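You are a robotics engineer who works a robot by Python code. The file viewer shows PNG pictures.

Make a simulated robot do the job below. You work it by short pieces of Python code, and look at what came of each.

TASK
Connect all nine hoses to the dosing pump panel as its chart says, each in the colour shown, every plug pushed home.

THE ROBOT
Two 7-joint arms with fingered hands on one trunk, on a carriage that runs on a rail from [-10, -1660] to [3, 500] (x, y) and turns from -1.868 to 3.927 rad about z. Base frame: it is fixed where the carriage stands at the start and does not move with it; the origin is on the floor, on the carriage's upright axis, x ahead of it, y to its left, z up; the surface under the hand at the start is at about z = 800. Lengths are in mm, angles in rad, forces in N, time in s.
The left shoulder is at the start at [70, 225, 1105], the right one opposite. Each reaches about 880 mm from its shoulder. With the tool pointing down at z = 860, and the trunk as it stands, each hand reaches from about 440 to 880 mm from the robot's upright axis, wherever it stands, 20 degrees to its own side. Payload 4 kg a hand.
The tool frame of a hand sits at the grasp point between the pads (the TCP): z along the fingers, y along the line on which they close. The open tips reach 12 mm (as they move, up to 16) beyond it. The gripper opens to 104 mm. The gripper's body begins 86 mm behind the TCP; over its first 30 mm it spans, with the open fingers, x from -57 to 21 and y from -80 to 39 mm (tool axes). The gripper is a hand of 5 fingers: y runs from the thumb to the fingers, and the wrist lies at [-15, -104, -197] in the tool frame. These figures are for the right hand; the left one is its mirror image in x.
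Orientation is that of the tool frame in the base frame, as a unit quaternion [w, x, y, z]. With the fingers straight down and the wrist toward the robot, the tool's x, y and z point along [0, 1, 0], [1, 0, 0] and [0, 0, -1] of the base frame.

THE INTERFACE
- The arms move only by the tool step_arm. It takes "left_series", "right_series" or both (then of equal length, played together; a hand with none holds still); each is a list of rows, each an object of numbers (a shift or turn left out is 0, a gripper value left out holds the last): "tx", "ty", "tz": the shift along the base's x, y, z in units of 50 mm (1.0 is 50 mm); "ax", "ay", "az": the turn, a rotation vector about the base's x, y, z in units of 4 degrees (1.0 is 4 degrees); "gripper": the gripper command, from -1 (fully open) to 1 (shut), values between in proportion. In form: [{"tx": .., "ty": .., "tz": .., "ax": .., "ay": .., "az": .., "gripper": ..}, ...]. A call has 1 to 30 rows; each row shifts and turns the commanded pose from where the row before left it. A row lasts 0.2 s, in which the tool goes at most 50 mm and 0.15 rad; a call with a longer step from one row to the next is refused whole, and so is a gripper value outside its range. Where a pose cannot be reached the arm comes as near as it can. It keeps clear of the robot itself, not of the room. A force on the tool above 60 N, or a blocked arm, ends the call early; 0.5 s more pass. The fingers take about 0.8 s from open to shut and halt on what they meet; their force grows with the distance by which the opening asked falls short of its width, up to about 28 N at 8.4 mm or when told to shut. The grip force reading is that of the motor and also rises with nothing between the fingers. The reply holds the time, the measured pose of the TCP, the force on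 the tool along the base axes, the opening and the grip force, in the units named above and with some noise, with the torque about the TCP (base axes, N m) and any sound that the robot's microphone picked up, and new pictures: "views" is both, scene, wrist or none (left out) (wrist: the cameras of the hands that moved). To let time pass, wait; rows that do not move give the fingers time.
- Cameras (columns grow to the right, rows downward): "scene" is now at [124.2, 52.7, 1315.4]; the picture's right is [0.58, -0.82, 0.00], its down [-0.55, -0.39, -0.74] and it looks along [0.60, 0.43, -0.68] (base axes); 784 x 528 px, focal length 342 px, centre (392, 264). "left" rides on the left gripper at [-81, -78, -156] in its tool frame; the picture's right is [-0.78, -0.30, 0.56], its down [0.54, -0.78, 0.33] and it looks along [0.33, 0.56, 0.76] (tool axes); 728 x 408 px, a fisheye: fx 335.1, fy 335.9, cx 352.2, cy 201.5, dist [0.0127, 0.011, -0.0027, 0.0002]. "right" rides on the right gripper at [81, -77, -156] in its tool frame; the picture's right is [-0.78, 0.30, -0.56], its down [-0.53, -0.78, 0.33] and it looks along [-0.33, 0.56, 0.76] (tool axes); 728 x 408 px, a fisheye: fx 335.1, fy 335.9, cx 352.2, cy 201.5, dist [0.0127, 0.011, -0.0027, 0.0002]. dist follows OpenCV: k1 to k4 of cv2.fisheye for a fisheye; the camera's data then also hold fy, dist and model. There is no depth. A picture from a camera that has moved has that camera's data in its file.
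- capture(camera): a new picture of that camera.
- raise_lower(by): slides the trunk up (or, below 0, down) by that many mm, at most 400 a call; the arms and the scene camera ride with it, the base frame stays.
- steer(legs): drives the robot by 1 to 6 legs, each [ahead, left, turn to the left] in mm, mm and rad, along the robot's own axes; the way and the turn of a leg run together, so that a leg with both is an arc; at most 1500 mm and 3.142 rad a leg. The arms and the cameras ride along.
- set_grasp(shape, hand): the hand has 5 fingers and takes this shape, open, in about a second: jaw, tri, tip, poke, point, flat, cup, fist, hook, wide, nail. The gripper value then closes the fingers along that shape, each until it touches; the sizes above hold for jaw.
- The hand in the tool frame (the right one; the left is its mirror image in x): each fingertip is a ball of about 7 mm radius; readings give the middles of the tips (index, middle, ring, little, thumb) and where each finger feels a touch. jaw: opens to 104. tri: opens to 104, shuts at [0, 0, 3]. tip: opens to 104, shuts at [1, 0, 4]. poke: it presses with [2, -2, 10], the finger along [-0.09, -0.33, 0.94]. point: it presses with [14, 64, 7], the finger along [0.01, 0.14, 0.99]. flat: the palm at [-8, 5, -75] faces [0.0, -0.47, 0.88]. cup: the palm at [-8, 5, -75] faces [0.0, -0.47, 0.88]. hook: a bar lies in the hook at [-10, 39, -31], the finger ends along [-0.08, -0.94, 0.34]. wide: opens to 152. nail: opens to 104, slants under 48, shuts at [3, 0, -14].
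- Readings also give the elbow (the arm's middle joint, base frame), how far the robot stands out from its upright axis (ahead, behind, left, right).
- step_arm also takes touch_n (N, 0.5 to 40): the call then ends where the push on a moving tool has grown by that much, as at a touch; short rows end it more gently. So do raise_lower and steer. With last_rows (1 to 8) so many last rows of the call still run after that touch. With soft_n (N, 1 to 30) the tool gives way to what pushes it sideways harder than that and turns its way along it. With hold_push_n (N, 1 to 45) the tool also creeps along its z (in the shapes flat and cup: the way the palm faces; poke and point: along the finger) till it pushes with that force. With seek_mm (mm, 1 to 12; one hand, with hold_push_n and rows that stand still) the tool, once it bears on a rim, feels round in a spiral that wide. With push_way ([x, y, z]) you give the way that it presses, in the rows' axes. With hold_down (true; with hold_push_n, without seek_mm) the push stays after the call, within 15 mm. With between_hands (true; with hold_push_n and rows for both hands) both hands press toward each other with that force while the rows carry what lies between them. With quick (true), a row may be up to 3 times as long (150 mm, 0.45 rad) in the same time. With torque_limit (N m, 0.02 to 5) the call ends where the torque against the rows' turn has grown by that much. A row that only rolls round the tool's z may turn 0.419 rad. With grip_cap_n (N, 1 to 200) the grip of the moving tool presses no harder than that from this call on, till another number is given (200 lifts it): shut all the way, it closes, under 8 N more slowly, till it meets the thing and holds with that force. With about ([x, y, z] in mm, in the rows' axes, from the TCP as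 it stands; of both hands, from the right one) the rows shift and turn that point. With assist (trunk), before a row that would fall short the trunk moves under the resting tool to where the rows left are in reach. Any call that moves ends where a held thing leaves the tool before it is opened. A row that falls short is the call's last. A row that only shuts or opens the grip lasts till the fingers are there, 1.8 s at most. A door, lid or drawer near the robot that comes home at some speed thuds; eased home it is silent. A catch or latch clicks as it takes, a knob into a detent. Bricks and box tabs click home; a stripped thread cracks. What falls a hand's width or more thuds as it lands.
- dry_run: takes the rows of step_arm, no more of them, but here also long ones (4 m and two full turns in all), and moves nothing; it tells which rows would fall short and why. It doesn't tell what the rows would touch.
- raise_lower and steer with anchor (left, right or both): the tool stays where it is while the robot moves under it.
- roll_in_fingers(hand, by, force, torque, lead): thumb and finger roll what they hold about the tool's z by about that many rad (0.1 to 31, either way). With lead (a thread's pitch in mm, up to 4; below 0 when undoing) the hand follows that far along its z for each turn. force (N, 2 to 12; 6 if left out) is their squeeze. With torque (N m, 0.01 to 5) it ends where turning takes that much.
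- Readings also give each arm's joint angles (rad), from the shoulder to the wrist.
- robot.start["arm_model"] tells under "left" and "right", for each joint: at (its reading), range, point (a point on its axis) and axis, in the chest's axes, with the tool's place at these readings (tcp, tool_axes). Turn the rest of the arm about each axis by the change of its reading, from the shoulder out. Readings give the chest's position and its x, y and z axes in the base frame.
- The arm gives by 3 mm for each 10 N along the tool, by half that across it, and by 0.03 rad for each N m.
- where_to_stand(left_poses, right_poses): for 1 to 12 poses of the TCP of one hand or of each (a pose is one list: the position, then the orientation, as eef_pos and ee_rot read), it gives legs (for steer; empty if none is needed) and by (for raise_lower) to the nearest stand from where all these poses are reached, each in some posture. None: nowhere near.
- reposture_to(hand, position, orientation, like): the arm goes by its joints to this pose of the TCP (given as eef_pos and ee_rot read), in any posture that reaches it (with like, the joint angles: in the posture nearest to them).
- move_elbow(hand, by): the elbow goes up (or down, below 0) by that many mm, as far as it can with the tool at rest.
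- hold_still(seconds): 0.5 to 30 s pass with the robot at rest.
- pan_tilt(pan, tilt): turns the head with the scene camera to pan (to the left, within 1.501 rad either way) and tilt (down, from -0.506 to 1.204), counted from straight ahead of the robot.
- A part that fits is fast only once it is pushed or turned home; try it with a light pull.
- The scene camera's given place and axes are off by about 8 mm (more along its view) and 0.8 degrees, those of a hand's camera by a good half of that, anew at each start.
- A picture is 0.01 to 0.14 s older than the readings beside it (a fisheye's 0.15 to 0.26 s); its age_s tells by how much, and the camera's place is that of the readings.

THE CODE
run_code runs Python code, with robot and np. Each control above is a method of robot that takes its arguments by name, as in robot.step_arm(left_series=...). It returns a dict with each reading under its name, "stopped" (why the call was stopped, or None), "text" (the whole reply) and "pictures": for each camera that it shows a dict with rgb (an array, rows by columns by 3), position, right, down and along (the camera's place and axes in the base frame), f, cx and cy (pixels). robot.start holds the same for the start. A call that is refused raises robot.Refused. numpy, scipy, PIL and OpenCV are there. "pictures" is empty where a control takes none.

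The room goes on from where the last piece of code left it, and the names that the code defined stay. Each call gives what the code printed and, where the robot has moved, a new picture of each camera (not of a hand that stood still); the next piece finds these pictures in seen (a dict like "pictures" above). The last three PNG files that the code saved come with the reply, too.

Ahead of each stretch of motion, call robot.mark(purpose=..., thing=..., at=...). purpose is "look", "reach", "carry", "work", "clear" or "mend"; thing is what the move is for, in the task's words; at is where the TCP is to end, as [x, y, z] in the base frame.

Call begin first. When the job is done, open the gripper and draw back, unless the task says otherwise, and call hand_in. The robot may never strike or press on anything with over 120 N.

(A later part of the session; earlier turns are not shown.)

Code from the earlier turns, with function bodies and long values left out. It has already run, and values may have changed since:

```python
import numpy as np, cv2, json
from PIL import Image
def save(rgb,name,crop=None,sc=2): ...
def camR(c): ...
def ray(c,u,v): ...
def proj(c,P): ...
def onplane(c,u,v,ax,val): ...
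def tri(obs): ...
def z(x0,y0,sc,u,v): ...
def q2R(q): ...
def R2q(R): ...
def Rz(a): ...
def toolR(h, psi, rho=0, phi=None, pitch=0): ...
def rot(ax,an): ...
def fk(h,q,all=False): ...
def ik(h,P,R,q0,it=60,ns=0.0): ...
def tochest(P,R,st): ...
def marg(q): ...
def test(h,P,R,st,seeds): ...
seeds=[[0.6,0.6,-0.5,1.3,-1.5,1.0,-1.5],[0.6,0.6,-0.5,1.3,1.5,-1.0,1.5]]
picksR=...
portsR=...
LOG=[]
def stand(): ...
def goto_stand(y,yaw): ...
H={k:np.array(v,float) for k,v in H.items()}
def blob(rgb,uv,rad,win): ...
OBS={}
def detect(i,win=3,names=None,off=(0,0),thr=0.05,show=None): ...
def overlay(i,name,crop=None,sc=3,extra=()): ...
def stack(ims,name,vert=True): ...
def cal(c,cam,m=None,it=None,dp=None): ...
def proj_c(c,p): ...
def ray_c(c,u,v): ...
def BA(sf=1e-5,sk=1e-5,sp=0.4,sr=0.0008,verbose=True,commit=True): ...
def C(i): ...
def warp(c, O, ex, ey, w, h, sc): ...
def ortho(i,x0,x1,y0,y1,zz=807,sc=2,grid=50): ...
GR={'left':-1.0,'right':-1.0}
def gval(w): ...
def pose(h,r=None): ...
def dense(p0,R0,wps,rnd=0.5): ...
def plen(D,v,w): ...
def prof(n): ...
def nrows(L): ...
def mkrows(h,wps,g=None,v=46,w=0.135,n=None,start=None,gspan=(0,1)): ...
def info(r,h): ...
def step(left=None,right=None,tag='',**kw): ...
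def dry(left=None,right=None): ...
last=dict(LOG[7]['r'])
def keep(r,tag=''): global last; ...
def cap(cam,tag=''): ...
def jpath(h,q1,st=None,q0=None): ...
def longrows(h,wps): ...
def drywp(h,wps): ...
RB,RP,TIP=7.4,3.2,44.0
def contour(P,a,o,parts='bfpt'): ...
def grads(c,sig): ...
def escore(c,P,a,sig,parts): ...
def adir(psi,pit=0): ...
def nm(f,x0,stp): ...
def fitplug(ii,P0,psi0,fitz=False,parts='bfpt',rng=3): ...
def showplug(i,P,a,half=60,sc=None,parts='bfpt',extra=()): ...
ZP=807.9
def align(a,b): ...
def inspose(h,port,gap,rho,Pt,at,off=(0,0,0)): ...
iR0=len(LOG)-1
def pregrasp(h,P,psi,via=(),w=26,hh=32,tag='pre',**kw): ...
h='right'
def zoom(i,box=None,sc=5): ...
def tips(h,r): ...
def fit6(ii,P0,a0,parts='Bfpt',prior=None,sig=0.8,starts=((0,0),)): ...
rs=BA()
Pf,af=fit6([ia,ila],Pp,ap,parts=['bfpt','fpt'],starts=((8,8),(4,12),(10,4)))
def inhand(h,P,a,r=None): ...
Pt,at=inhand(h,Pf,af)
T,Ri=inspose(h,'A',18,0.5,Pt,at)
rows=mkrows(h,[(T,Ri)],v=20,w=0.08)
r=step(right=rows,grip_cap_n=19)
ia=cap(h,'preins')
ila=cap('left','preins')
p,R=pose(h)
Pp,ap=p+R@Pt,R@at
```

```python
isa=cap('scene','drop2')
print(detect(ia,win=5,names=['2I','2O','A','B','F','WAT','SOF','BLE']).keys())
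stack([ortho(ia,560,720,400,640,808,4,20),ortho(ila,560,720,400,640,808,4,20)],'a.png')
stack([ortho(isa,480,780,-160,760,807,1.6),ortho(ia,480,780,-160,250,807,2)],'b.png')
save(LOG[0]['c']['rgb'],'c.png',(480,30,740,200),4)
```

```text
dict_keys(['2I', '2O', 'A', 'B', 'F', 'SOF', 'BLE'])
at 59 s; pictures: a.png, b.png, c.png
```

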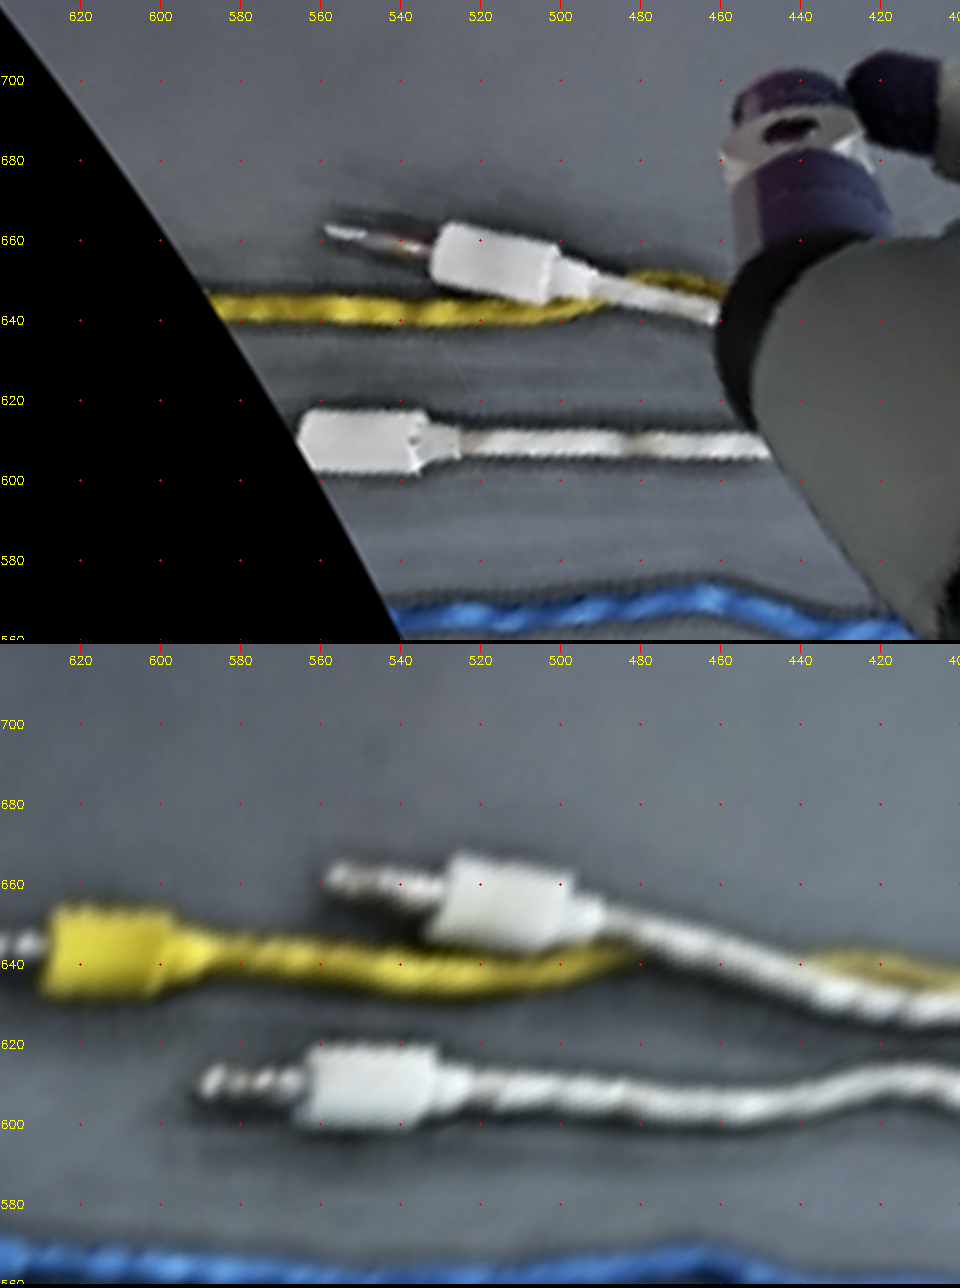

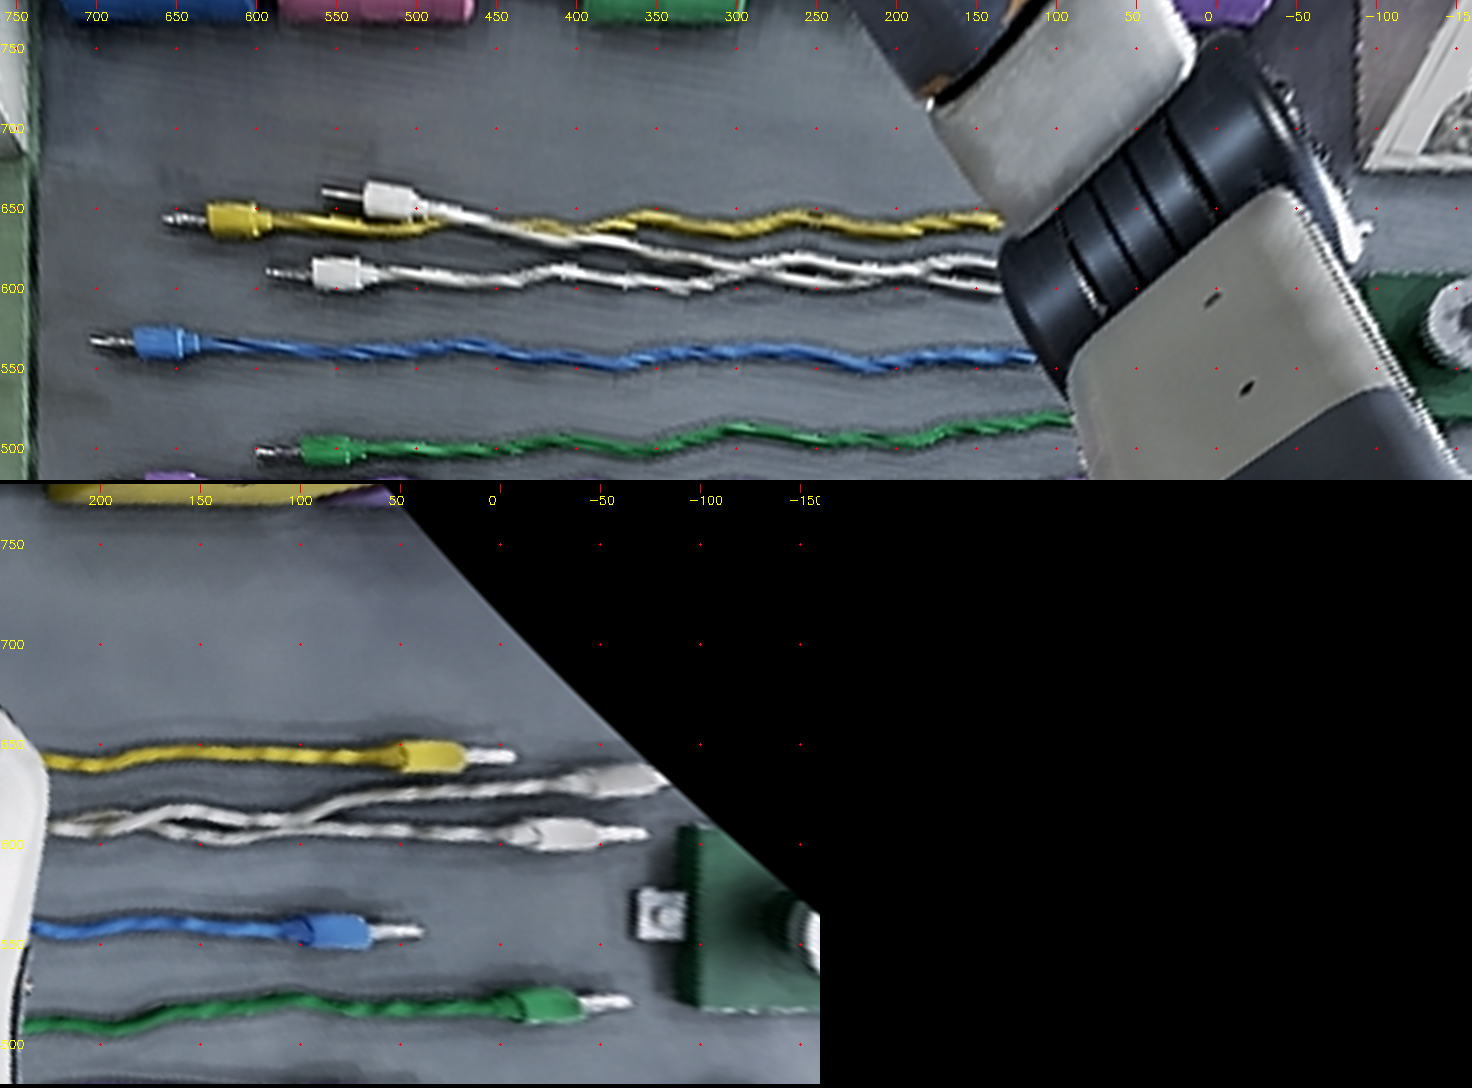

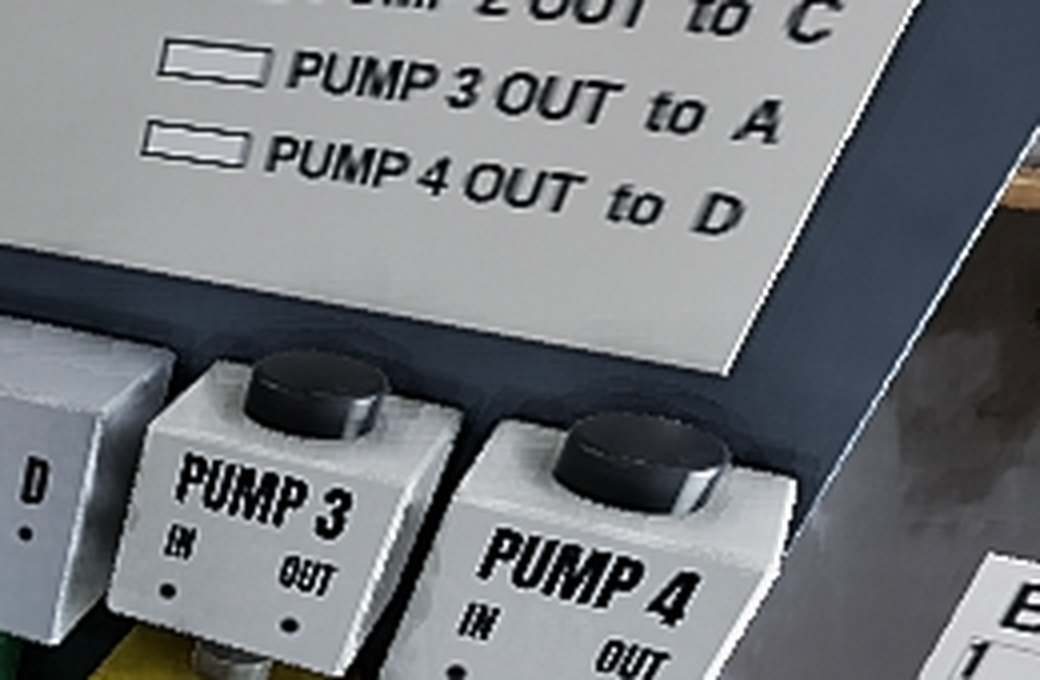

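```python
robot.mark(purpose="mend",thing="dropped white hose plug",at=[670,510,812])
r=keep(robot.set_grasp(shape='tri',hand='right')); GR['right']=-1.0; print(r['right_fingertips'],r['right_gripper_width'])
it=cap('right','tri'); save(LOG[it]['c']['rgb'],'a.png',(250,80,620,408),2.5)
print('chart corner',tri([(C(0),*z(480,30,4,724,374)),(C(5),587,146.5)]),'P4 top rear',tri([(C(0),*z(480,30,4,795,480)),(C(5),597,167)]))
print('P4 top front',onplane(C(0),*z(480,30,4,450,498),0,769),'man top',onplane(C(0),*z(480,30,4,100,418),0,770))
print('post top',tri([(C(5),680,292),(C(10),671,196),(C(0),745,311)]),'post base',tri([(C(5),622,356),(C(10),595,270)]))
F4=np.radians(4)
for br,sd in enumerate(seeds):
  for stx in [(430,.35,1105),(430,.35,1230),(430,.35,1330),(350,.55,1105),(350,.55,1230),(350,.55,1330)]:
        ms=[]
        for k in ('YE','W2','GR','W3','W4'):
            q,e,pts=ik('right',*tochest((*picksR[k],810),toolR('right',np.pi/2,phi=F4),stx),sd,it=30,ns=0.8); ms.append(marg(q) if e<0.01 else -e)
        print(br,stx,np.array(ms))
        for rho in(0,0.5,0.9):
          ms=[]
          for k in ('3I','D','A','2I','1O'):
            q,e,pts=ik('right',*tochest((745,*portsR[k]),toolR('right',0,rho,phi=F4),stx),sd,it=30,ns=0.8); ms.append(marg(q) if e<0.01 else -e)
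          print('        ',rho,np.array(ms))
```

```text
[[7.7, 51.9, 4.8], [-8.3, 53.0, 4.8], [-25.3, -7.2, -55.9], [-35.9, -8.4, -61.8], [-0.3, -55.1, 3.0]] 95.9
chart corner (array([ 810.26,   13.83, 1122.57]), [array([ 4.5, -3.5]), array([-3. ,  2.9])]) P4 top rear (array([ 822.41,  -25.29, 1081.  ]), [array([ 1.8, -1.2]), array([-1.2,  1. ])])
P4 top front [ 769.     90.24 1061.74] man top [ 770.    247.09 1060.82]
post top (array([ 567.7 , -140.32, 1011.11]), [array([0.1, 4.7]), array([-0.6, -2.1]), array([ 1. , -4.5])]) post base (array([ 558.27, -131.17,  838.53]), [array([ 1.6, -0.9]), array([-1.4,  1.9])])
0 (430, 0.35, 1105) [0.65 0.57 0.54 0.47 0.32]
         0 [ 0.14  0.13  0.06 -0.17 -0.29]
         0.5 [ 0.27  0.28  0.3  -0.01 -0.14]
         0.9 [0.37 0.41 0.49 0.53 0.42]
0 (430, 0.35, 1230) [0.46 0.33 0.27 0.4  0.36]
         0 [ 0.29  0.26  0.2  -0.19 -0.31]
         0.5 [ 0.46  0.46  0.46  0.31 -0.12]
         0.9 [0.58 0.61 0.67 0.7  0.49]
0 (430, 0.35, 1330) [0.36 0.19 0.09 0.18 0.15]
         0 [ 0.42  0.38  0.32 -0.24 -0.36]
         0.5 [ 0.63  0.61  0.59 -0.03 -0.13]
         0.9 [0.74 0.76 0.8  0.65 0.09]
0 (350, 0.55, 1105) [0.67 0.6  0.53 0.49 0.35]
         0 [ 0.03  0.05  0.01 -0.18 -0.31]
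         0.5 [ 0.18  0.21  0.27  0.19 -0.14]
         0.9 [0.35 0.39 0.49 0.54 0.51]
0 (350, 0.55, 1230) [0.5  0.38 0.36 0.48 0.36]
         0 [ 0.19  0.2   0.16 -0.19 -0.34]
         0.5 [ 0.4   0.41  0.44  0.4  -0.12]
         0.9 [0.61 0.62 0.67 0.71 0.57]
0 (350, 0.55, 1330) [0.42 0.25 0.19 0.3  0.29]
         0 [ 0.34  0.32  0.28 -0.25 -0.38]
         0.5 [ 0.59  0.57  0.58  0.13 -0.12]
         0.9 [0.8  0.8  0.82 0.76 0.33]
1 (430, 0.35, 1105) [0.56 0.48 0.28 0.19 0.09]
         0 [ 0.    0.   -0.06 -0.17 -0.29]
         0.5 [ 0.17  0.17  0.17 -0.01 -0.14]
         0.9 [0.29 0.33 0.38 0.39 0.41]
1 (430, 0.35, 1230) [0.58 0.64 0.4  0.27 0.21]
         0 [ 0.1   0.07  0.05 -0.18 -0.3 ]
         0.5 [ 0.35  0.32  0.3   0.31 -0.13]
         0.9 [0.48 0.5  0.51 0.53 0.49]
1 (430, 0.35, 1330) [0.45 0.66 0.66 0.46 0.44]
         0 [ 0.21  0.16  0.24 -0.25 -0.37]
         0.5 [ 0.48  0.44  0.4  -0.03 -0.16]
         0.9 [0.61 0.62 0.62 0.64 0.09]
1 (350, 0.55, 1105) [0.51 0.42 0.24 0.19 0.12]
         0 [-0.05 -0.03 -0.1  -0.19 -0.31]
         0.5 [ 0.12  0.13  0.15  0.18 -0.14]
         0.9 [0.31 0.34 0.38 0.39 0.4 ]
1 (350, 0.55, 1230) [0.63 0.58 0.34 0.23 0.11]
         0 [ 0.04  0.03  0.   -0.19 -0.34]
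         0.5 [ 0.32  0.3   0.27  0.3  -0.13]
         0.9 [0.55 0.54 0.51 0.48 0.55]
1 (350, 0.55, 1330) [0.49 0.69 0.59 0.44 0.39]
         0 [ 0.15  0.11  0.14 -0.26 -0.4 ]
         0.5 [ 0.47  0.42  0.36  0.04 -0.16]
         0.9 [0.7  0.68 0.6  0.59 0.33]
at 60 s; pictures: scene, right, a.png
```

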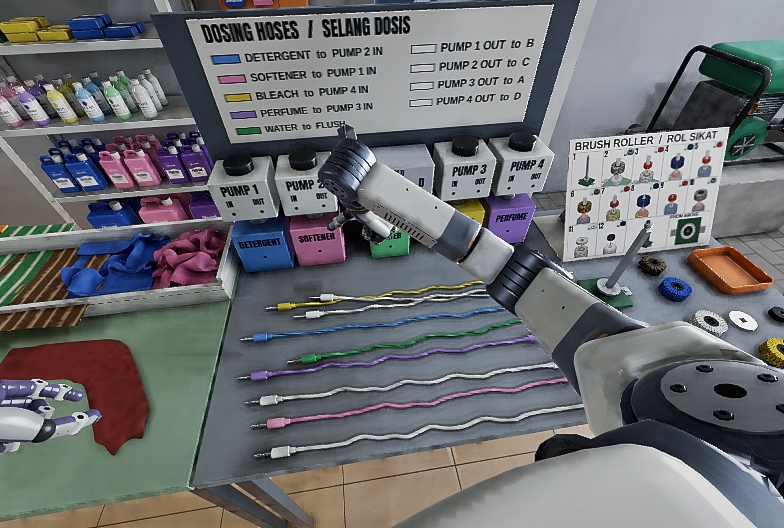

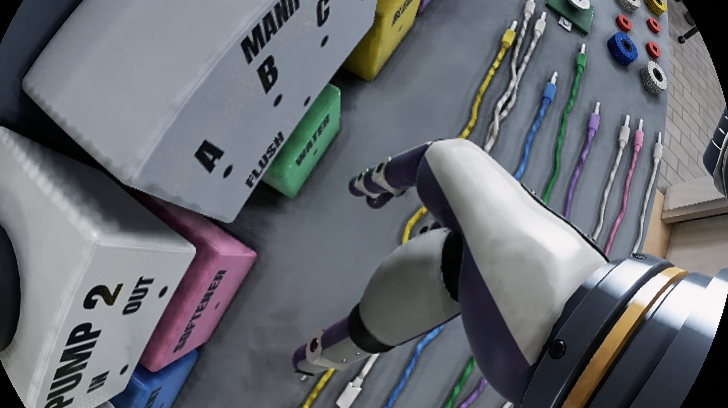

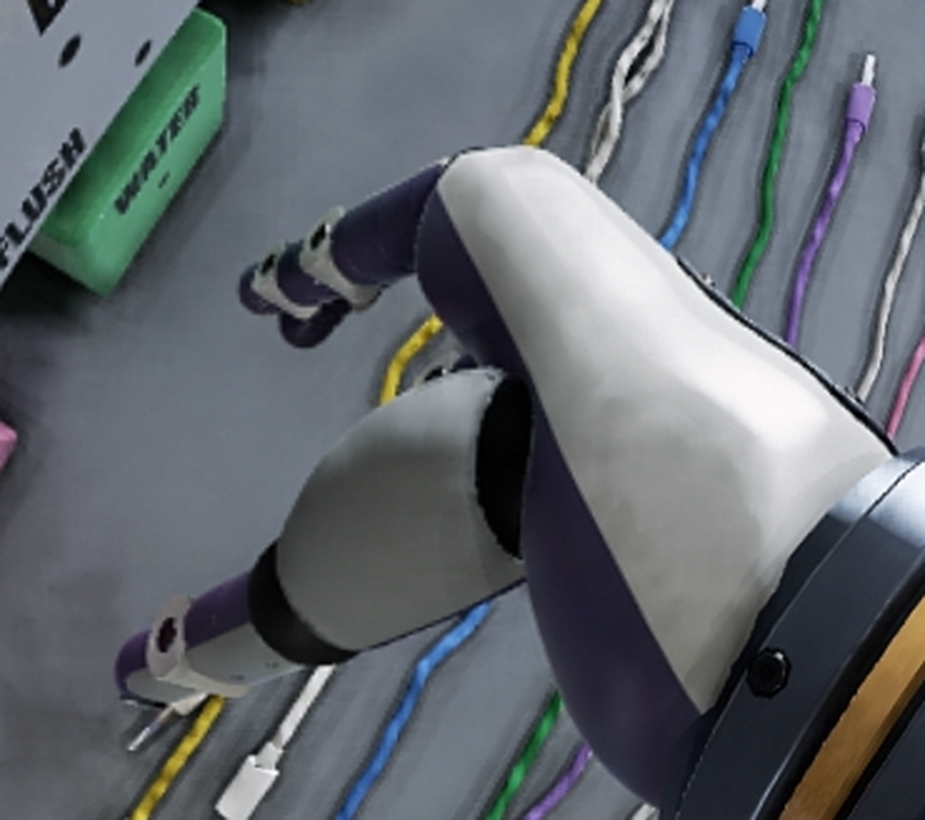

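```python
ims=[]
for i in (0,3,5,iR0+1 if LOG[iR0+1]['cam']=='scene' else iR0,10):
    ims.append(np.hstack([warp(C(i),[xx,350,1130],[0,-1,0],[0,0,-1],760,130,0.9) for xx in (840,865)]))
stack(ims,'a.png')
def ncc(a,b): a=a-a.mean();b=b-b.mean(); return (a*b).sum()/np.sqrt((a*a).sum()*(b*b).sum())
for xx in range(820,890,5):
    w=[warp(C(i),[xx,400,1160],[0,-1,0],[0,0,-1],400,90,0.7).astype(float).mean(2) for i in(0,5,iR0)]; print(xx,round(ncc(w[0],w[1]),2),round(ncc(w[1],w[2]),2))
```

```text
820 0.11 0.66
825 0.16 0.59
830 0.23 0.46
835 0.27 0.44
840 0.3 0.47
845 0.27 0.47
850 0.23 0.42
855 0.28 0.43
860 0.51 0.62
865 0.82 0.86
870 0.91 0.89
875 0.71 0.66
880 0.41 0.46
885 0.23 0.43
at 60 s; pictures: a.png
```

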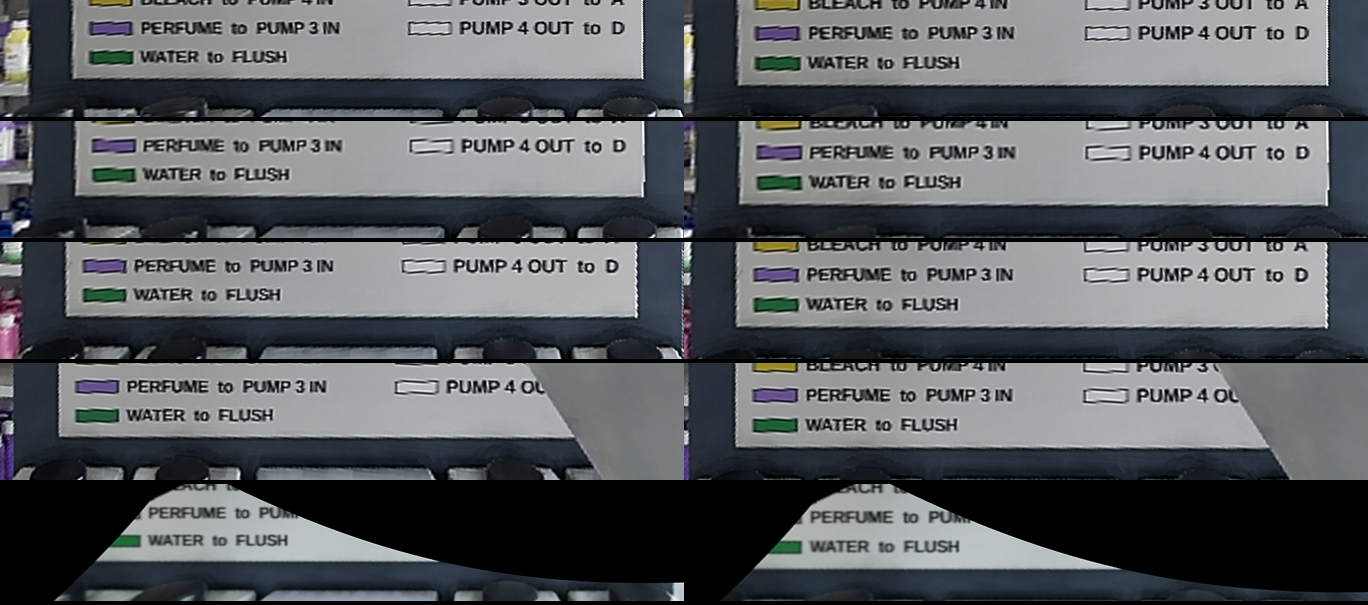

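```python
PHI=np.radians(7)
Pw,psw,sc_=fitplug([ia,ila],(655,516,808),np.radians(80),fitz=True); print(Pw,np.degrees(psw),sc_)
def latv(h,psi): return toolR(h,psi)[:,1]
def pregrasp(h,P,psi,via=(),w=26,hh=30,tag='pre',side=-11,**kw):
    Rg=toolR(h,psi); T=np.array([P[0],P[1],ZP+4+hh])-adir(psi)*3+side*latv(h,psi)
    rows=mkrows(h,list(via)+[(T+[0,0,45],Rg,45),(T,Rg)],g=gval(w),gspan=(0,0.6),**kw)
    t=dry(**{h:rows})['text'].split('\n')[0]
    if 'every row' not in t: print(t); return None
    step(**{h:rows}); return cap(h,tag)
ip=pregrasp('right',Pw,psw,via=[((660,450,940),toolR('right',0.7,0.25),60)],w=30,side=-6)
print(detect(ip,win=5,names=['DET','SOF','WAT']).keys())
Pw,psw,sc_=fitplug([ip],Pw[:2],psw); print(Pw,np.degrees(psw),sc_,last['right_fingertips'])
Image.fromarray(showplug(ip,Pw,adir(psw))).save('a.png')
```

```text
[654.07 515.25 808.56] 78.902155579275 5.172991769272336
right t 65.3 p [647.2, 513.6, 841.3] F [0.2, -0.1, -0.3] T [-0.04, -0.02, 0.02] w 28.6 gf 0.0 q [ 0.92  0.48 -1.19  1.52  0.36 -1.42  1.56] elb [428.4, 194.0, 1045.4] stop: None
    ["right joints allow a turn about the tool's z of: [1.745, -1.222]"]
dict_keys(['DET', 'SOF'])
[652.99 516.33 807.9 ] 80.41453842360681 4.820587360536121 [[9.6, 21.5, 3.9], [-9.1, 21.5, 3.9], [-25.2, -6.1, -55.6], [-35.9, -8.4, -61.8], [-0.3, -22.6, 2.8]]
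at 65 s; pictures: scene, right, a.png
```

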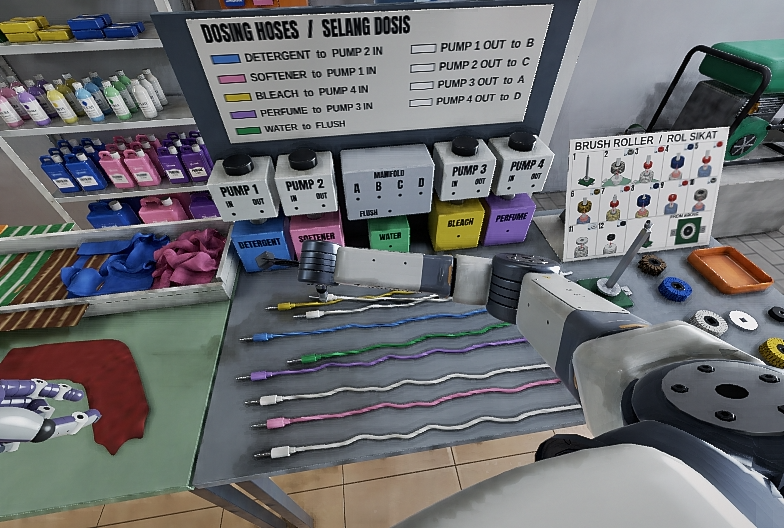

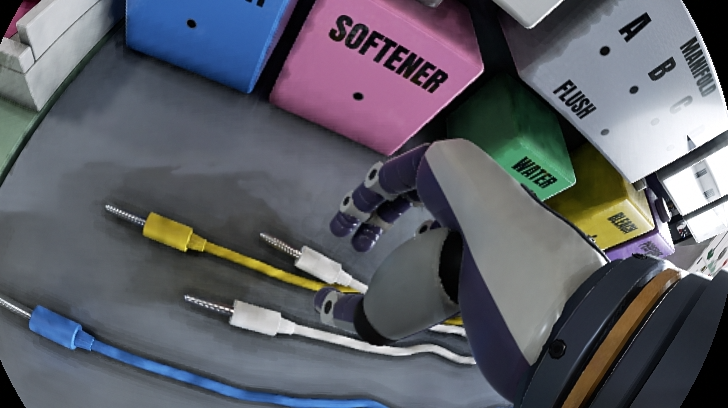

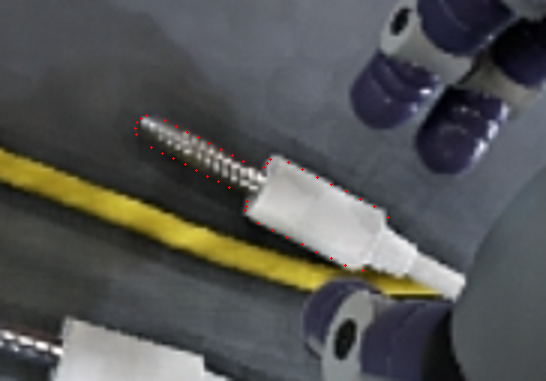

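```python
psw=np.radians(79.5); Pw=np.array([653.5,515.8,ZP]); n_=latv(h,psw); a_=adir(psw); Rg=toolR(h,psw)
T0=Pw-a_*2+n_*4; T0[2]=818.5; T1=T0+n_*24
r=step(right=mkrows(h,[(T0,Rg,4),(T1,Rg)],v=9),touch_n=6); tips(h,r)
i0=cap(h,'nudge')
P0_,ps0,sc_=fitplug([i0],(Pw+n_*20)[:2],psw-0.1,rng=6); print(P0_,np.degrees(ps0),sc_)
stack([showplug(i0,P0_,adir(ps0)),ortho(i0,620,720,460,580,806,4,20)],'a.png',False)
```

```text
right t 67.7 p [678.8, 507.8, 819.8] F [-0.1, 0.1, 0.3] T [0.0, 0.01, 0.0] w 28.7 gf 0.0 q [ 0.93  0.46 -1.2   1.38  0.37 -1.29  1.51] elb [427.8, 200.2, 1045.3] stop: None
    ["right joints allow a turn about the tool's z of: [1.396, -1.047]"]
  tips [9.6, 21.5, 3.9] [-0.3, -22.6, 2.8] touch None w 28.7 gf 0.0 Fm None T [0.0, 0.01, 0.0]
[669.44 512.52 807.9 ] 68.95629536992953 3.9895450755304154
at 68 s; pictures: scene, right, a.png
```

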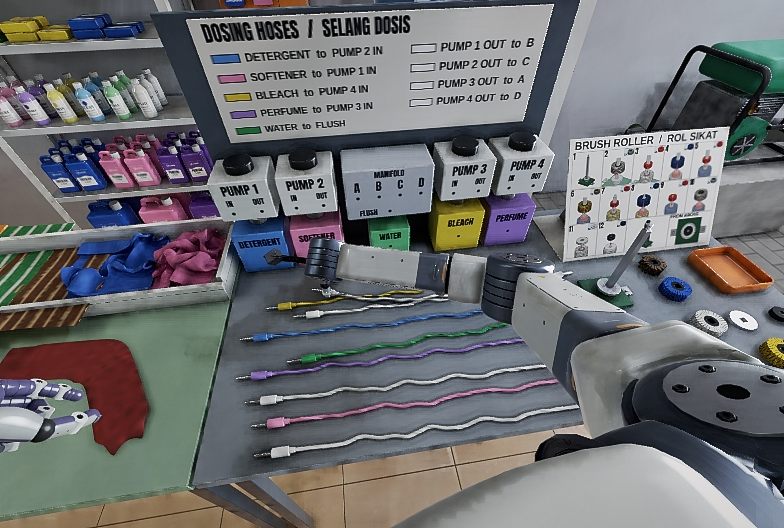

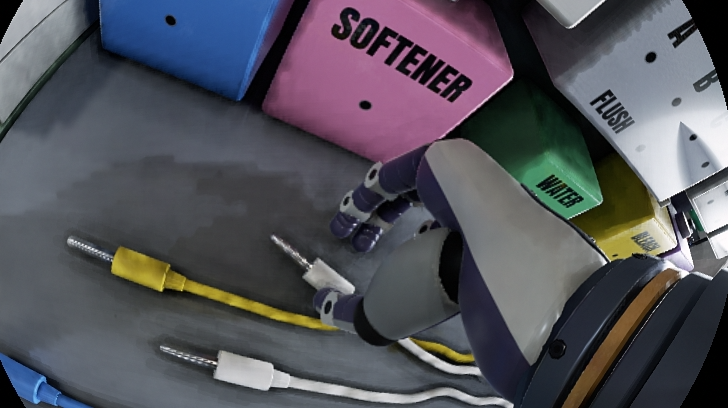

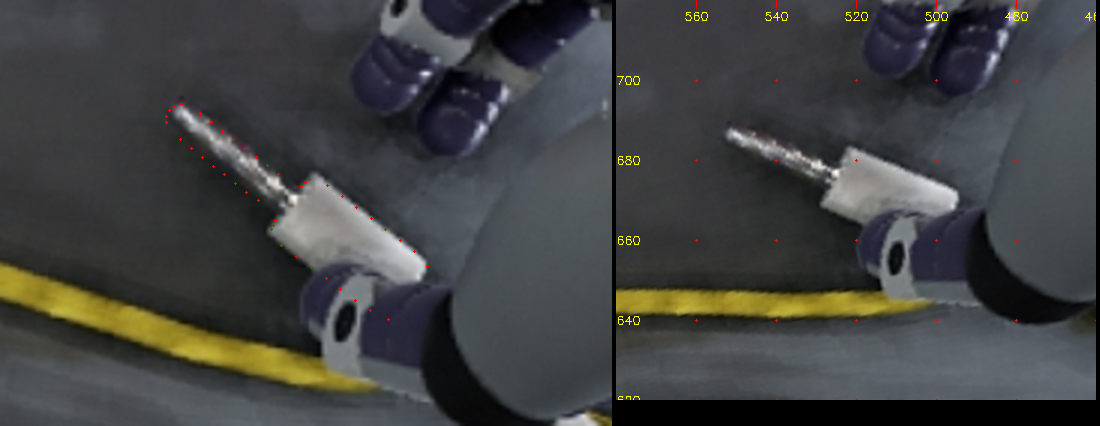

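```python
psw=np.radians(67.5); Pw=np.array([669.6,512.4,ZP]); n_=latv(h,psw); a_=adir(psw); Rg=toolR(h,psw)
T0=Pw-a_*2.5+n_*2.5; T0[2]=814
r=step(right=mkrows(h,[(T0+[0,0,3],Rg,2),(T0,Rg)],g=gval(24),v=9,w=0.09))
r=step(right=[dict(tz=-0.03)]*6,touch_n=3); tips(h,r)
i0=cap(h,'open')
r=step(right=[dict(gripper=1.0)]+[{}]*2,grip_cap_n=16,hold_push_n=3,push_way=[0,0,-1]); print(r['right_fingertips'],r.get('right_touch'))
i1=cap(h,'shut')
stack([zoom(i0),zoom(i1)],'a.png',False)
```

```text
right t 69.1 p [672.0, 509.4, 815.7] F [0.0, 0.1, -1.4] T [-0.01, -0.02, 0.04] w 23.8 gf 0.0 q [ 0.91  0.39 -1.18  1.34  0.3  -1.44  1.68] elb [425.8, 225.3, 1033.6] stop: None
    ["right joints allow a turn about the tool's z of: [1.222, -1.396]"]
right t 70.5 p [672.7, 510.1, 813.2] F [0.3, -0.4, 1.2] T [-0.03, -0.02, 0.03] w 23.8 gf 0.0 q [ 0.91  0.39 -1.18  1.33  0.3  -1.44  1.68] elb [423.6, 224.2, 1037.0] stop: stopped in row 4 (right hand): the force on the tool changed by as much as was asked; the commanded pose now lies on the row's line, as far along as the tool got
    ['right_touch: [-, [-12.9, 16.5, 12.2], -, -, -]', "right joints allow a turn about the tool's z of: [1.222, -1.396]", "stopped in row 4 (right hand): the force on the tool changed by as much as was asked; the commanded pose now lies on the row's line, as far along as the tool got"]
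  tips [9.2, 19.4, 3.9] [-0.2, -20.1, 2.6] touch [None, [-12.9, 16.5, 12.2], None, None, None] w 23.8 gf 0.0 Fm None T [-0.03, -0.02, 0.03]
right t 72.6 p [672.5, 510.3, 813.0] F [0.2, 0.1, 1.8] T [0.0, 0.0, -0.02] w 10.0 gf 16.0 q [ 0.9   0.39 -1.18  1.33  0.3  -1.44  1.68] elb [425.9, 224.6, 1034.0] stop: None
    ['left_mean force: [0.14, -0.38, 0.29]', 'right_mean force: [0.27, 0.07, 2.62]', 'right_touch: [[10.1, 7.2, 5.0], [-8.7, 6.7, 3.9], -, -, [0.8, -8.3, 3.1]]', "right joints allow a turn about the tool's z of: [1.222, -1.396]"]
[[8.7, 11.1, 4.0], [-8.8, 10.8, 3.5], [-24.9, -5.9, -63.7], [-37.2, -6.8, -68.6], [0.1, -12.8, 3.1]] [[10.1, 7.2, 5.0], [-8.7, 6.7, 3.9], None, None, [0.8, -8.3, 3.1]]
at 73 s; pictures: scene, right, a.png
```

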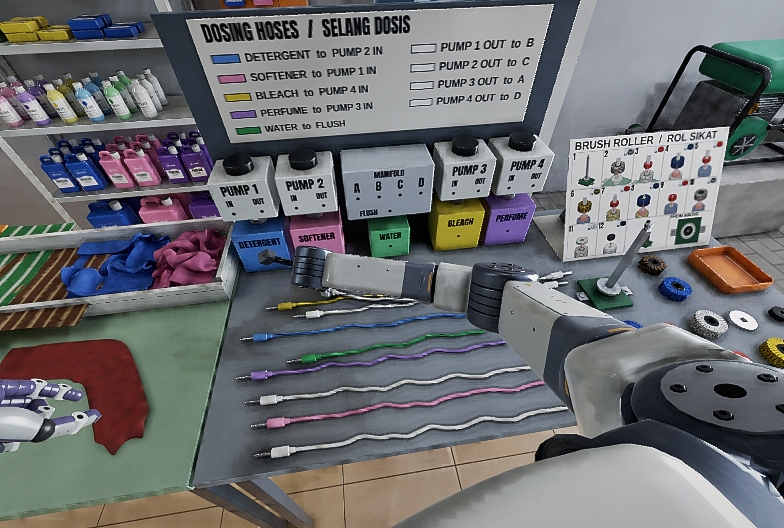

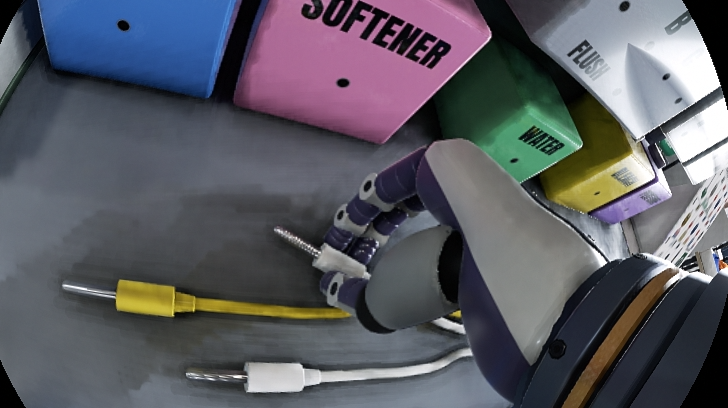

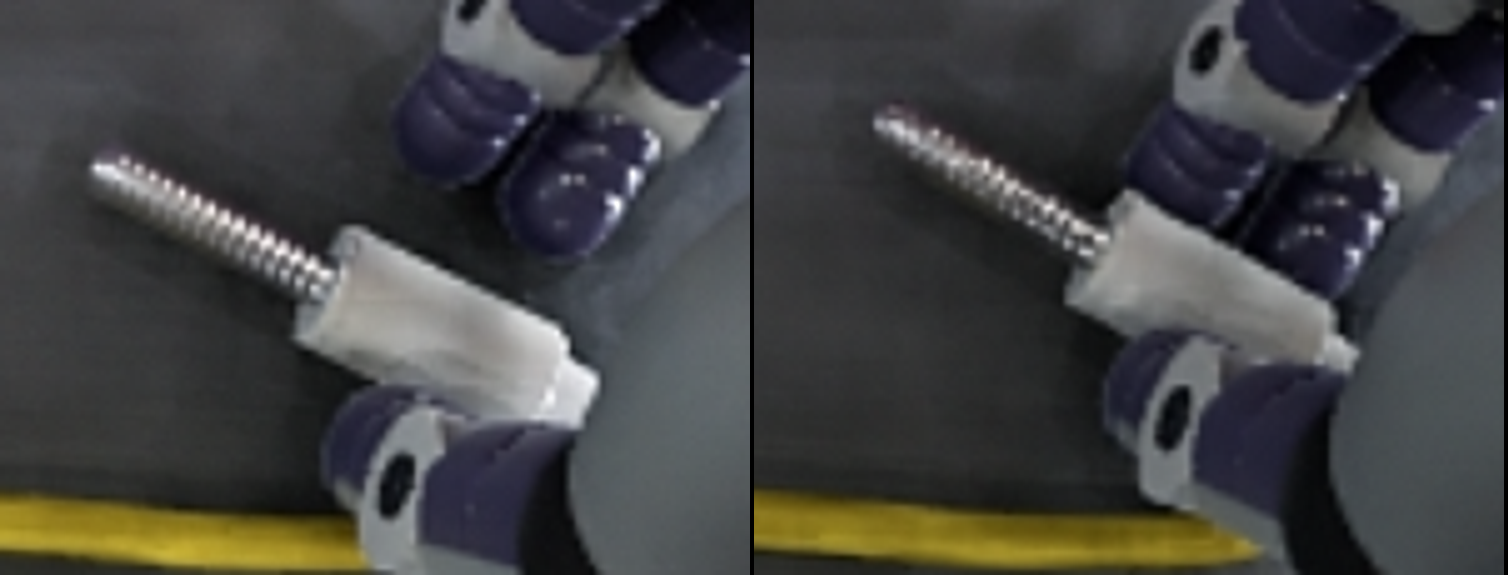

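```python
P1,psi1,sc_=fitplug([i1],Pw[:2],psw,parts='bfpt'); Pt,at=inhand(h,P1,adir(psi1))
robot.mark(purpose="carry",thing="white hose plug to manifold port A",at=[755,419,998])
p,R=pose(h)
Rm=toolR(h,0.55,0.4)
r=step(right=mkrows(h,[(p+[0,0,35],R,30),((675,450,935),Rm)],v=25,w=0.1)); print(r['right_fingertips'],r.get('right_touch'))
ia=cap(h,'mid'); ila=cap('left','mid')
p,R=pose(h); Pp,ap=p+R@Pt,R@at
Pf,af=fit6([ia,ila],Pp,ap,parts=['bfpt','fpt'],starts=((0,0),(3,6))); inhand(h,Pf,af)
stack([showplug(ia,Pf,af,60),showplug(ila,Pf,af,70)],'a.png',False)
```

```text
in hand Pt [-1.67 -0.25  4.93] phi 6.9 yaw -0.1
right t 75.3 p [674.9, 449.5, 933.6] F [-0.5, -0.7, -0.1] T [0.03, 0.02, 0.01] w 8.9 gf 15.8 q [ 0.98  0.46 -0.79  1.39  0.65 -1.89  1.96] elb [440.4, 201.8, 1063.5] stop: None
    ['right_touch: [[9.7, 7.3, 4.9], [-8.3, 7.2, 3.7], -, -, [-0.5, -7.9, 3.4]]', "right joints allow a turn about the tool's z of: [1.396, -3.491]"]
[[8.7, 11.1, 4.0], [-7.2, 10.5, 4.3], [-25.6, -3.8, -65.5], [-37.4, -4.6, -71.5], [0.1, -12.8, 3.1]] [[9.7, 7.3, 4.9], [-8.3, 7.2, 3.7], None, None, [-0.5, -7.9, 3.4]]
    [672.53 451.9  928.65  32.03  -1.05] -8.557
    [672.25 452.27 929.2   34.62  -0.37] -8.33
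in hand Pt [-1.47 -1.09  5.7 ] phi 8.1 yaw -0.1
at 76 s; pictures: scene, right, a.png
```

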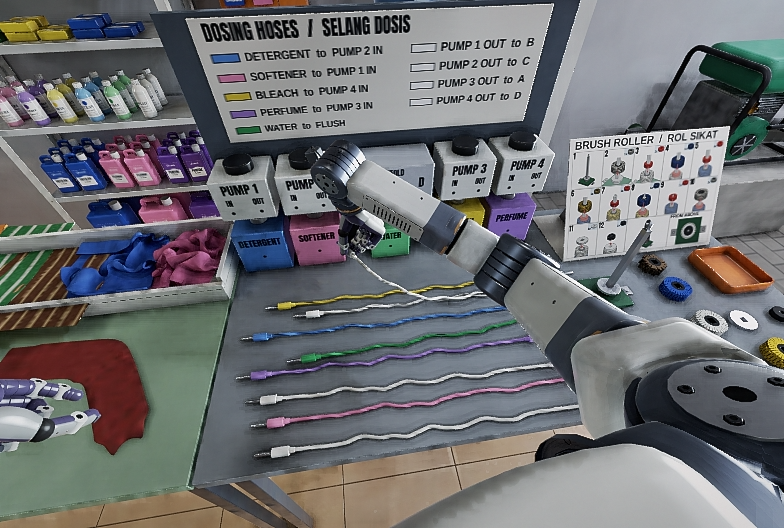

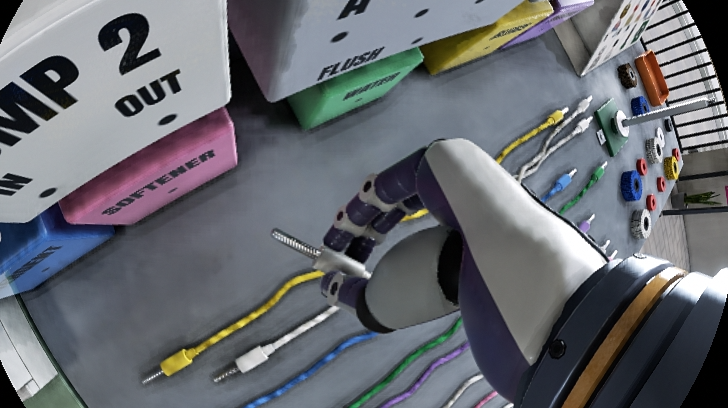

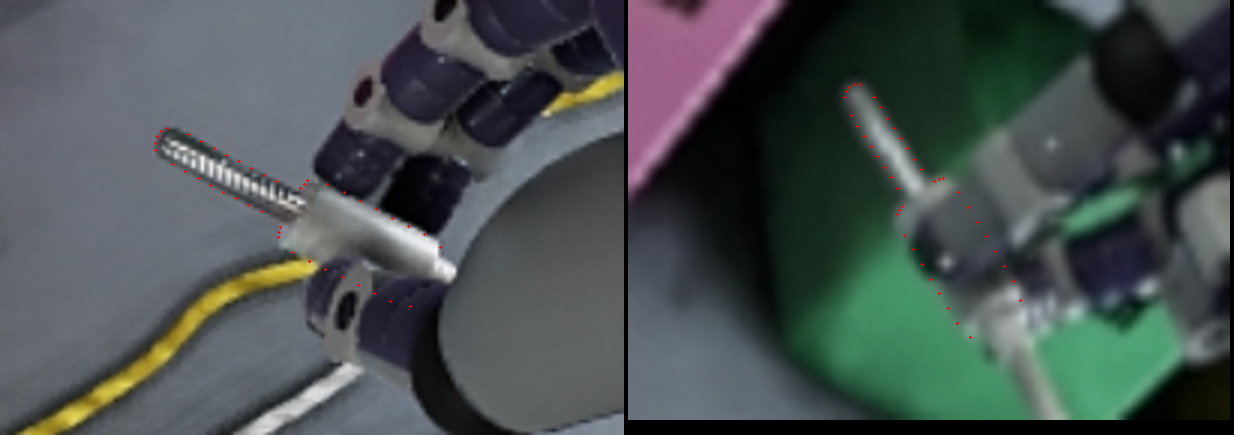

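```python
Pt=np.array([-1.55,-0.7,5.3]); at=np.array([np.cos(np.radians(7.6)),0,np.sin(np.radians(7.6))])
detect(ia,win=5,names=['2I','2O','A','B','SOF']); detect(ila,win=4,names=['2I','2O','1O','1I','DET','SOF','A']); rs=BA(verbose=False); print({k:v for k,v in rs.items() if np.abs(v).max()>0.8})
T,Ri=inspose(h,'A',12,0.9,Pt,at); print(T,H['A'])
rows=mkrows(h,[(T+[-22,0,0],Ri,20),(T,Ri)],v=22,w=0.1)
print(dry(right=rows)['text'].split('\n')[0])
r=step(right=rows); print(r.get('right_touch'))
ia=cap(h,'preins'); ila=cap('left','preins'); isa=cap('scene','preins')
p,R=pose(h); Pp,ap=p+R@Pt,R@at; print('tip-hole',Pp+ap*TIP-H['A'],ap)
stack([showplug(ia,Pp,ap,70,extra=[H['A']]),showplug(ila,Pp,ap,70,extra=[H['A']])],'a.png',False)
```

```text
{}
[715.89 412.34 998.1 ] [771.08 416.72 995.25]
every row is in reach
right t 78.3 p [716.2, 412.0, 998.6] F [0.4, 0.2, -0.6] T [-0.03, -0.03, 0.01] w 9.8 gf 16.5 q [ 0.92  0.56 -0.45  1.37  0.94 -1.81  2.36] elb [432.3, 162.7, 1064.5] stop: None
    ['right_touch: [[8.6, 6.5, 5.3], [-9.0, 6.6, 4.0], -, -, [1.3, -8.5, 4.5]]', "right joints allow a turn about the tool's z of: [1.047, -1.92]"]
[[8.6, 6.5, 5.3], [-9.0, 6.6, 4.0], None, None, [1.3, -8.5, 4.5]]
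tip-hole [-11.68  -0.37   0.49] [ 1.   -0.01 -0.  ]
at 79 s; pictures: scene, right, a.png
```

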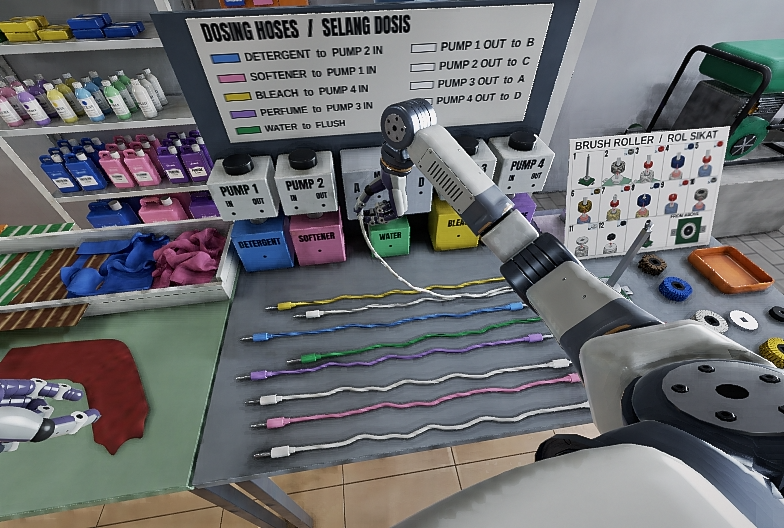

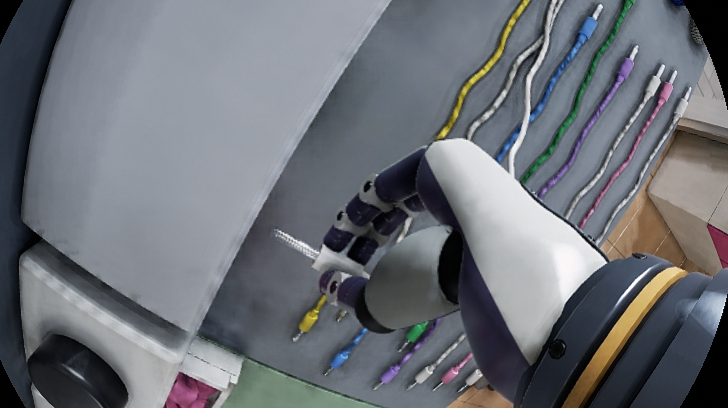

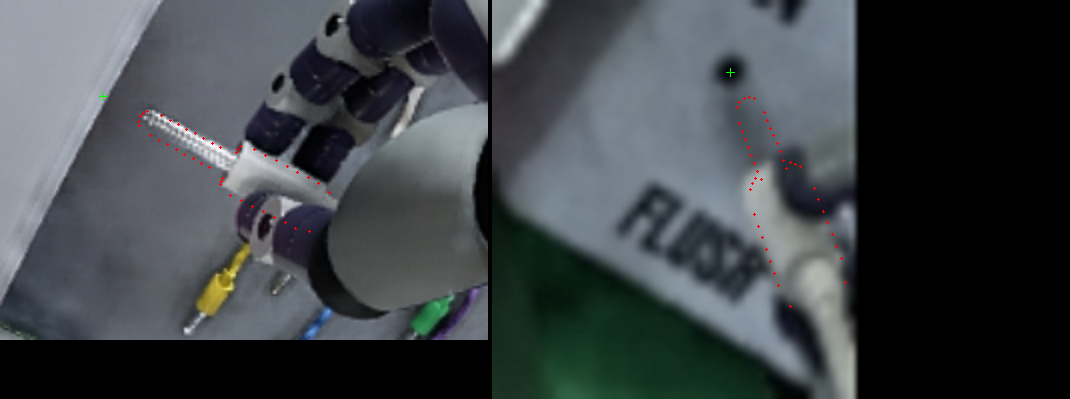

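```python
print(detect(ila,win=3,names=['2I','2O','1O','1I','DET','SOF','A']).keys(),detect(isa,win=3,names=['2I','2O','1O','1I','DET','SOF','WAT','BLE','4O']).keys())
for i in(ila,isa): print({k:(proj(C(i),H[k])-OBS[(i,k)]).round(1) for k in H if (i,k) in OBS})
Pf,af=fit6([ia,ila],Pp,ap,parts=['bfpt','bfpt'],starts=((0,0),(2,-3),(0,3))); inhand(h,Pf,af); print('tip-hole',Pf+af*TIP-H['A'],af)
stack([showplug(ia,Pf,af,40,extra=[H['A']]),showplug(ila,Pf,af,50,extra=[H['A']])],'a.png',False)
Image.fromarray(showplug(isa,Pf,af,50,extra=[H['A']])).save('b.png')
```

```text
dict_keys(['2I', '2O', '1O', '1I', 'DET', 'SOF', 'A']) dict_keys(['2I', '2O', '1O', '1I', 'DET', 'SOF', 'WAT', 'BLE', '4O'])
{'1I': array([-0.2,  0.2]), '1O': array([-0.2,  0.2]), '2I': array([-0.2,  0.2]), '2O': array([-0.2,  0.2]), 'A': array([0. , 0.1]), 'DET': array([-0.2,  0.2]), 'SOF': array([-0.4,  0.2])}
{'1I': array([0.3, 0. ]), '1O': array([ 0.1, -0.3]), '2I': array([ 0.2, -0.1]), '2O': array([ 0.3, -0.2]), '4O': array([ 0.2, -0.1]), 'DET': array([ 0.3, -0.1]), 'SOF': array([ 0.2, -0.1]), 'WAT': array([ 0.3, -0.2]), 'BLE': array([ 0.2, -0.2])}
    [714.01 416.13 995.18  -4.65   9.2 ] -6.25
    [714.88 416.5  994.31   4.5   -8.87] -6.889
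    [714.   416.14 995.19  -4.66   9.2 ] -6.25
in hand Pt [-2.16  0.6   5.95] phi 17.0 yaw 3.9
tip-hole [-12.87   3.19  -7.73] [ 0.99  0.08 -0.15]
at 79 s; pictures: a.png, b.png
```

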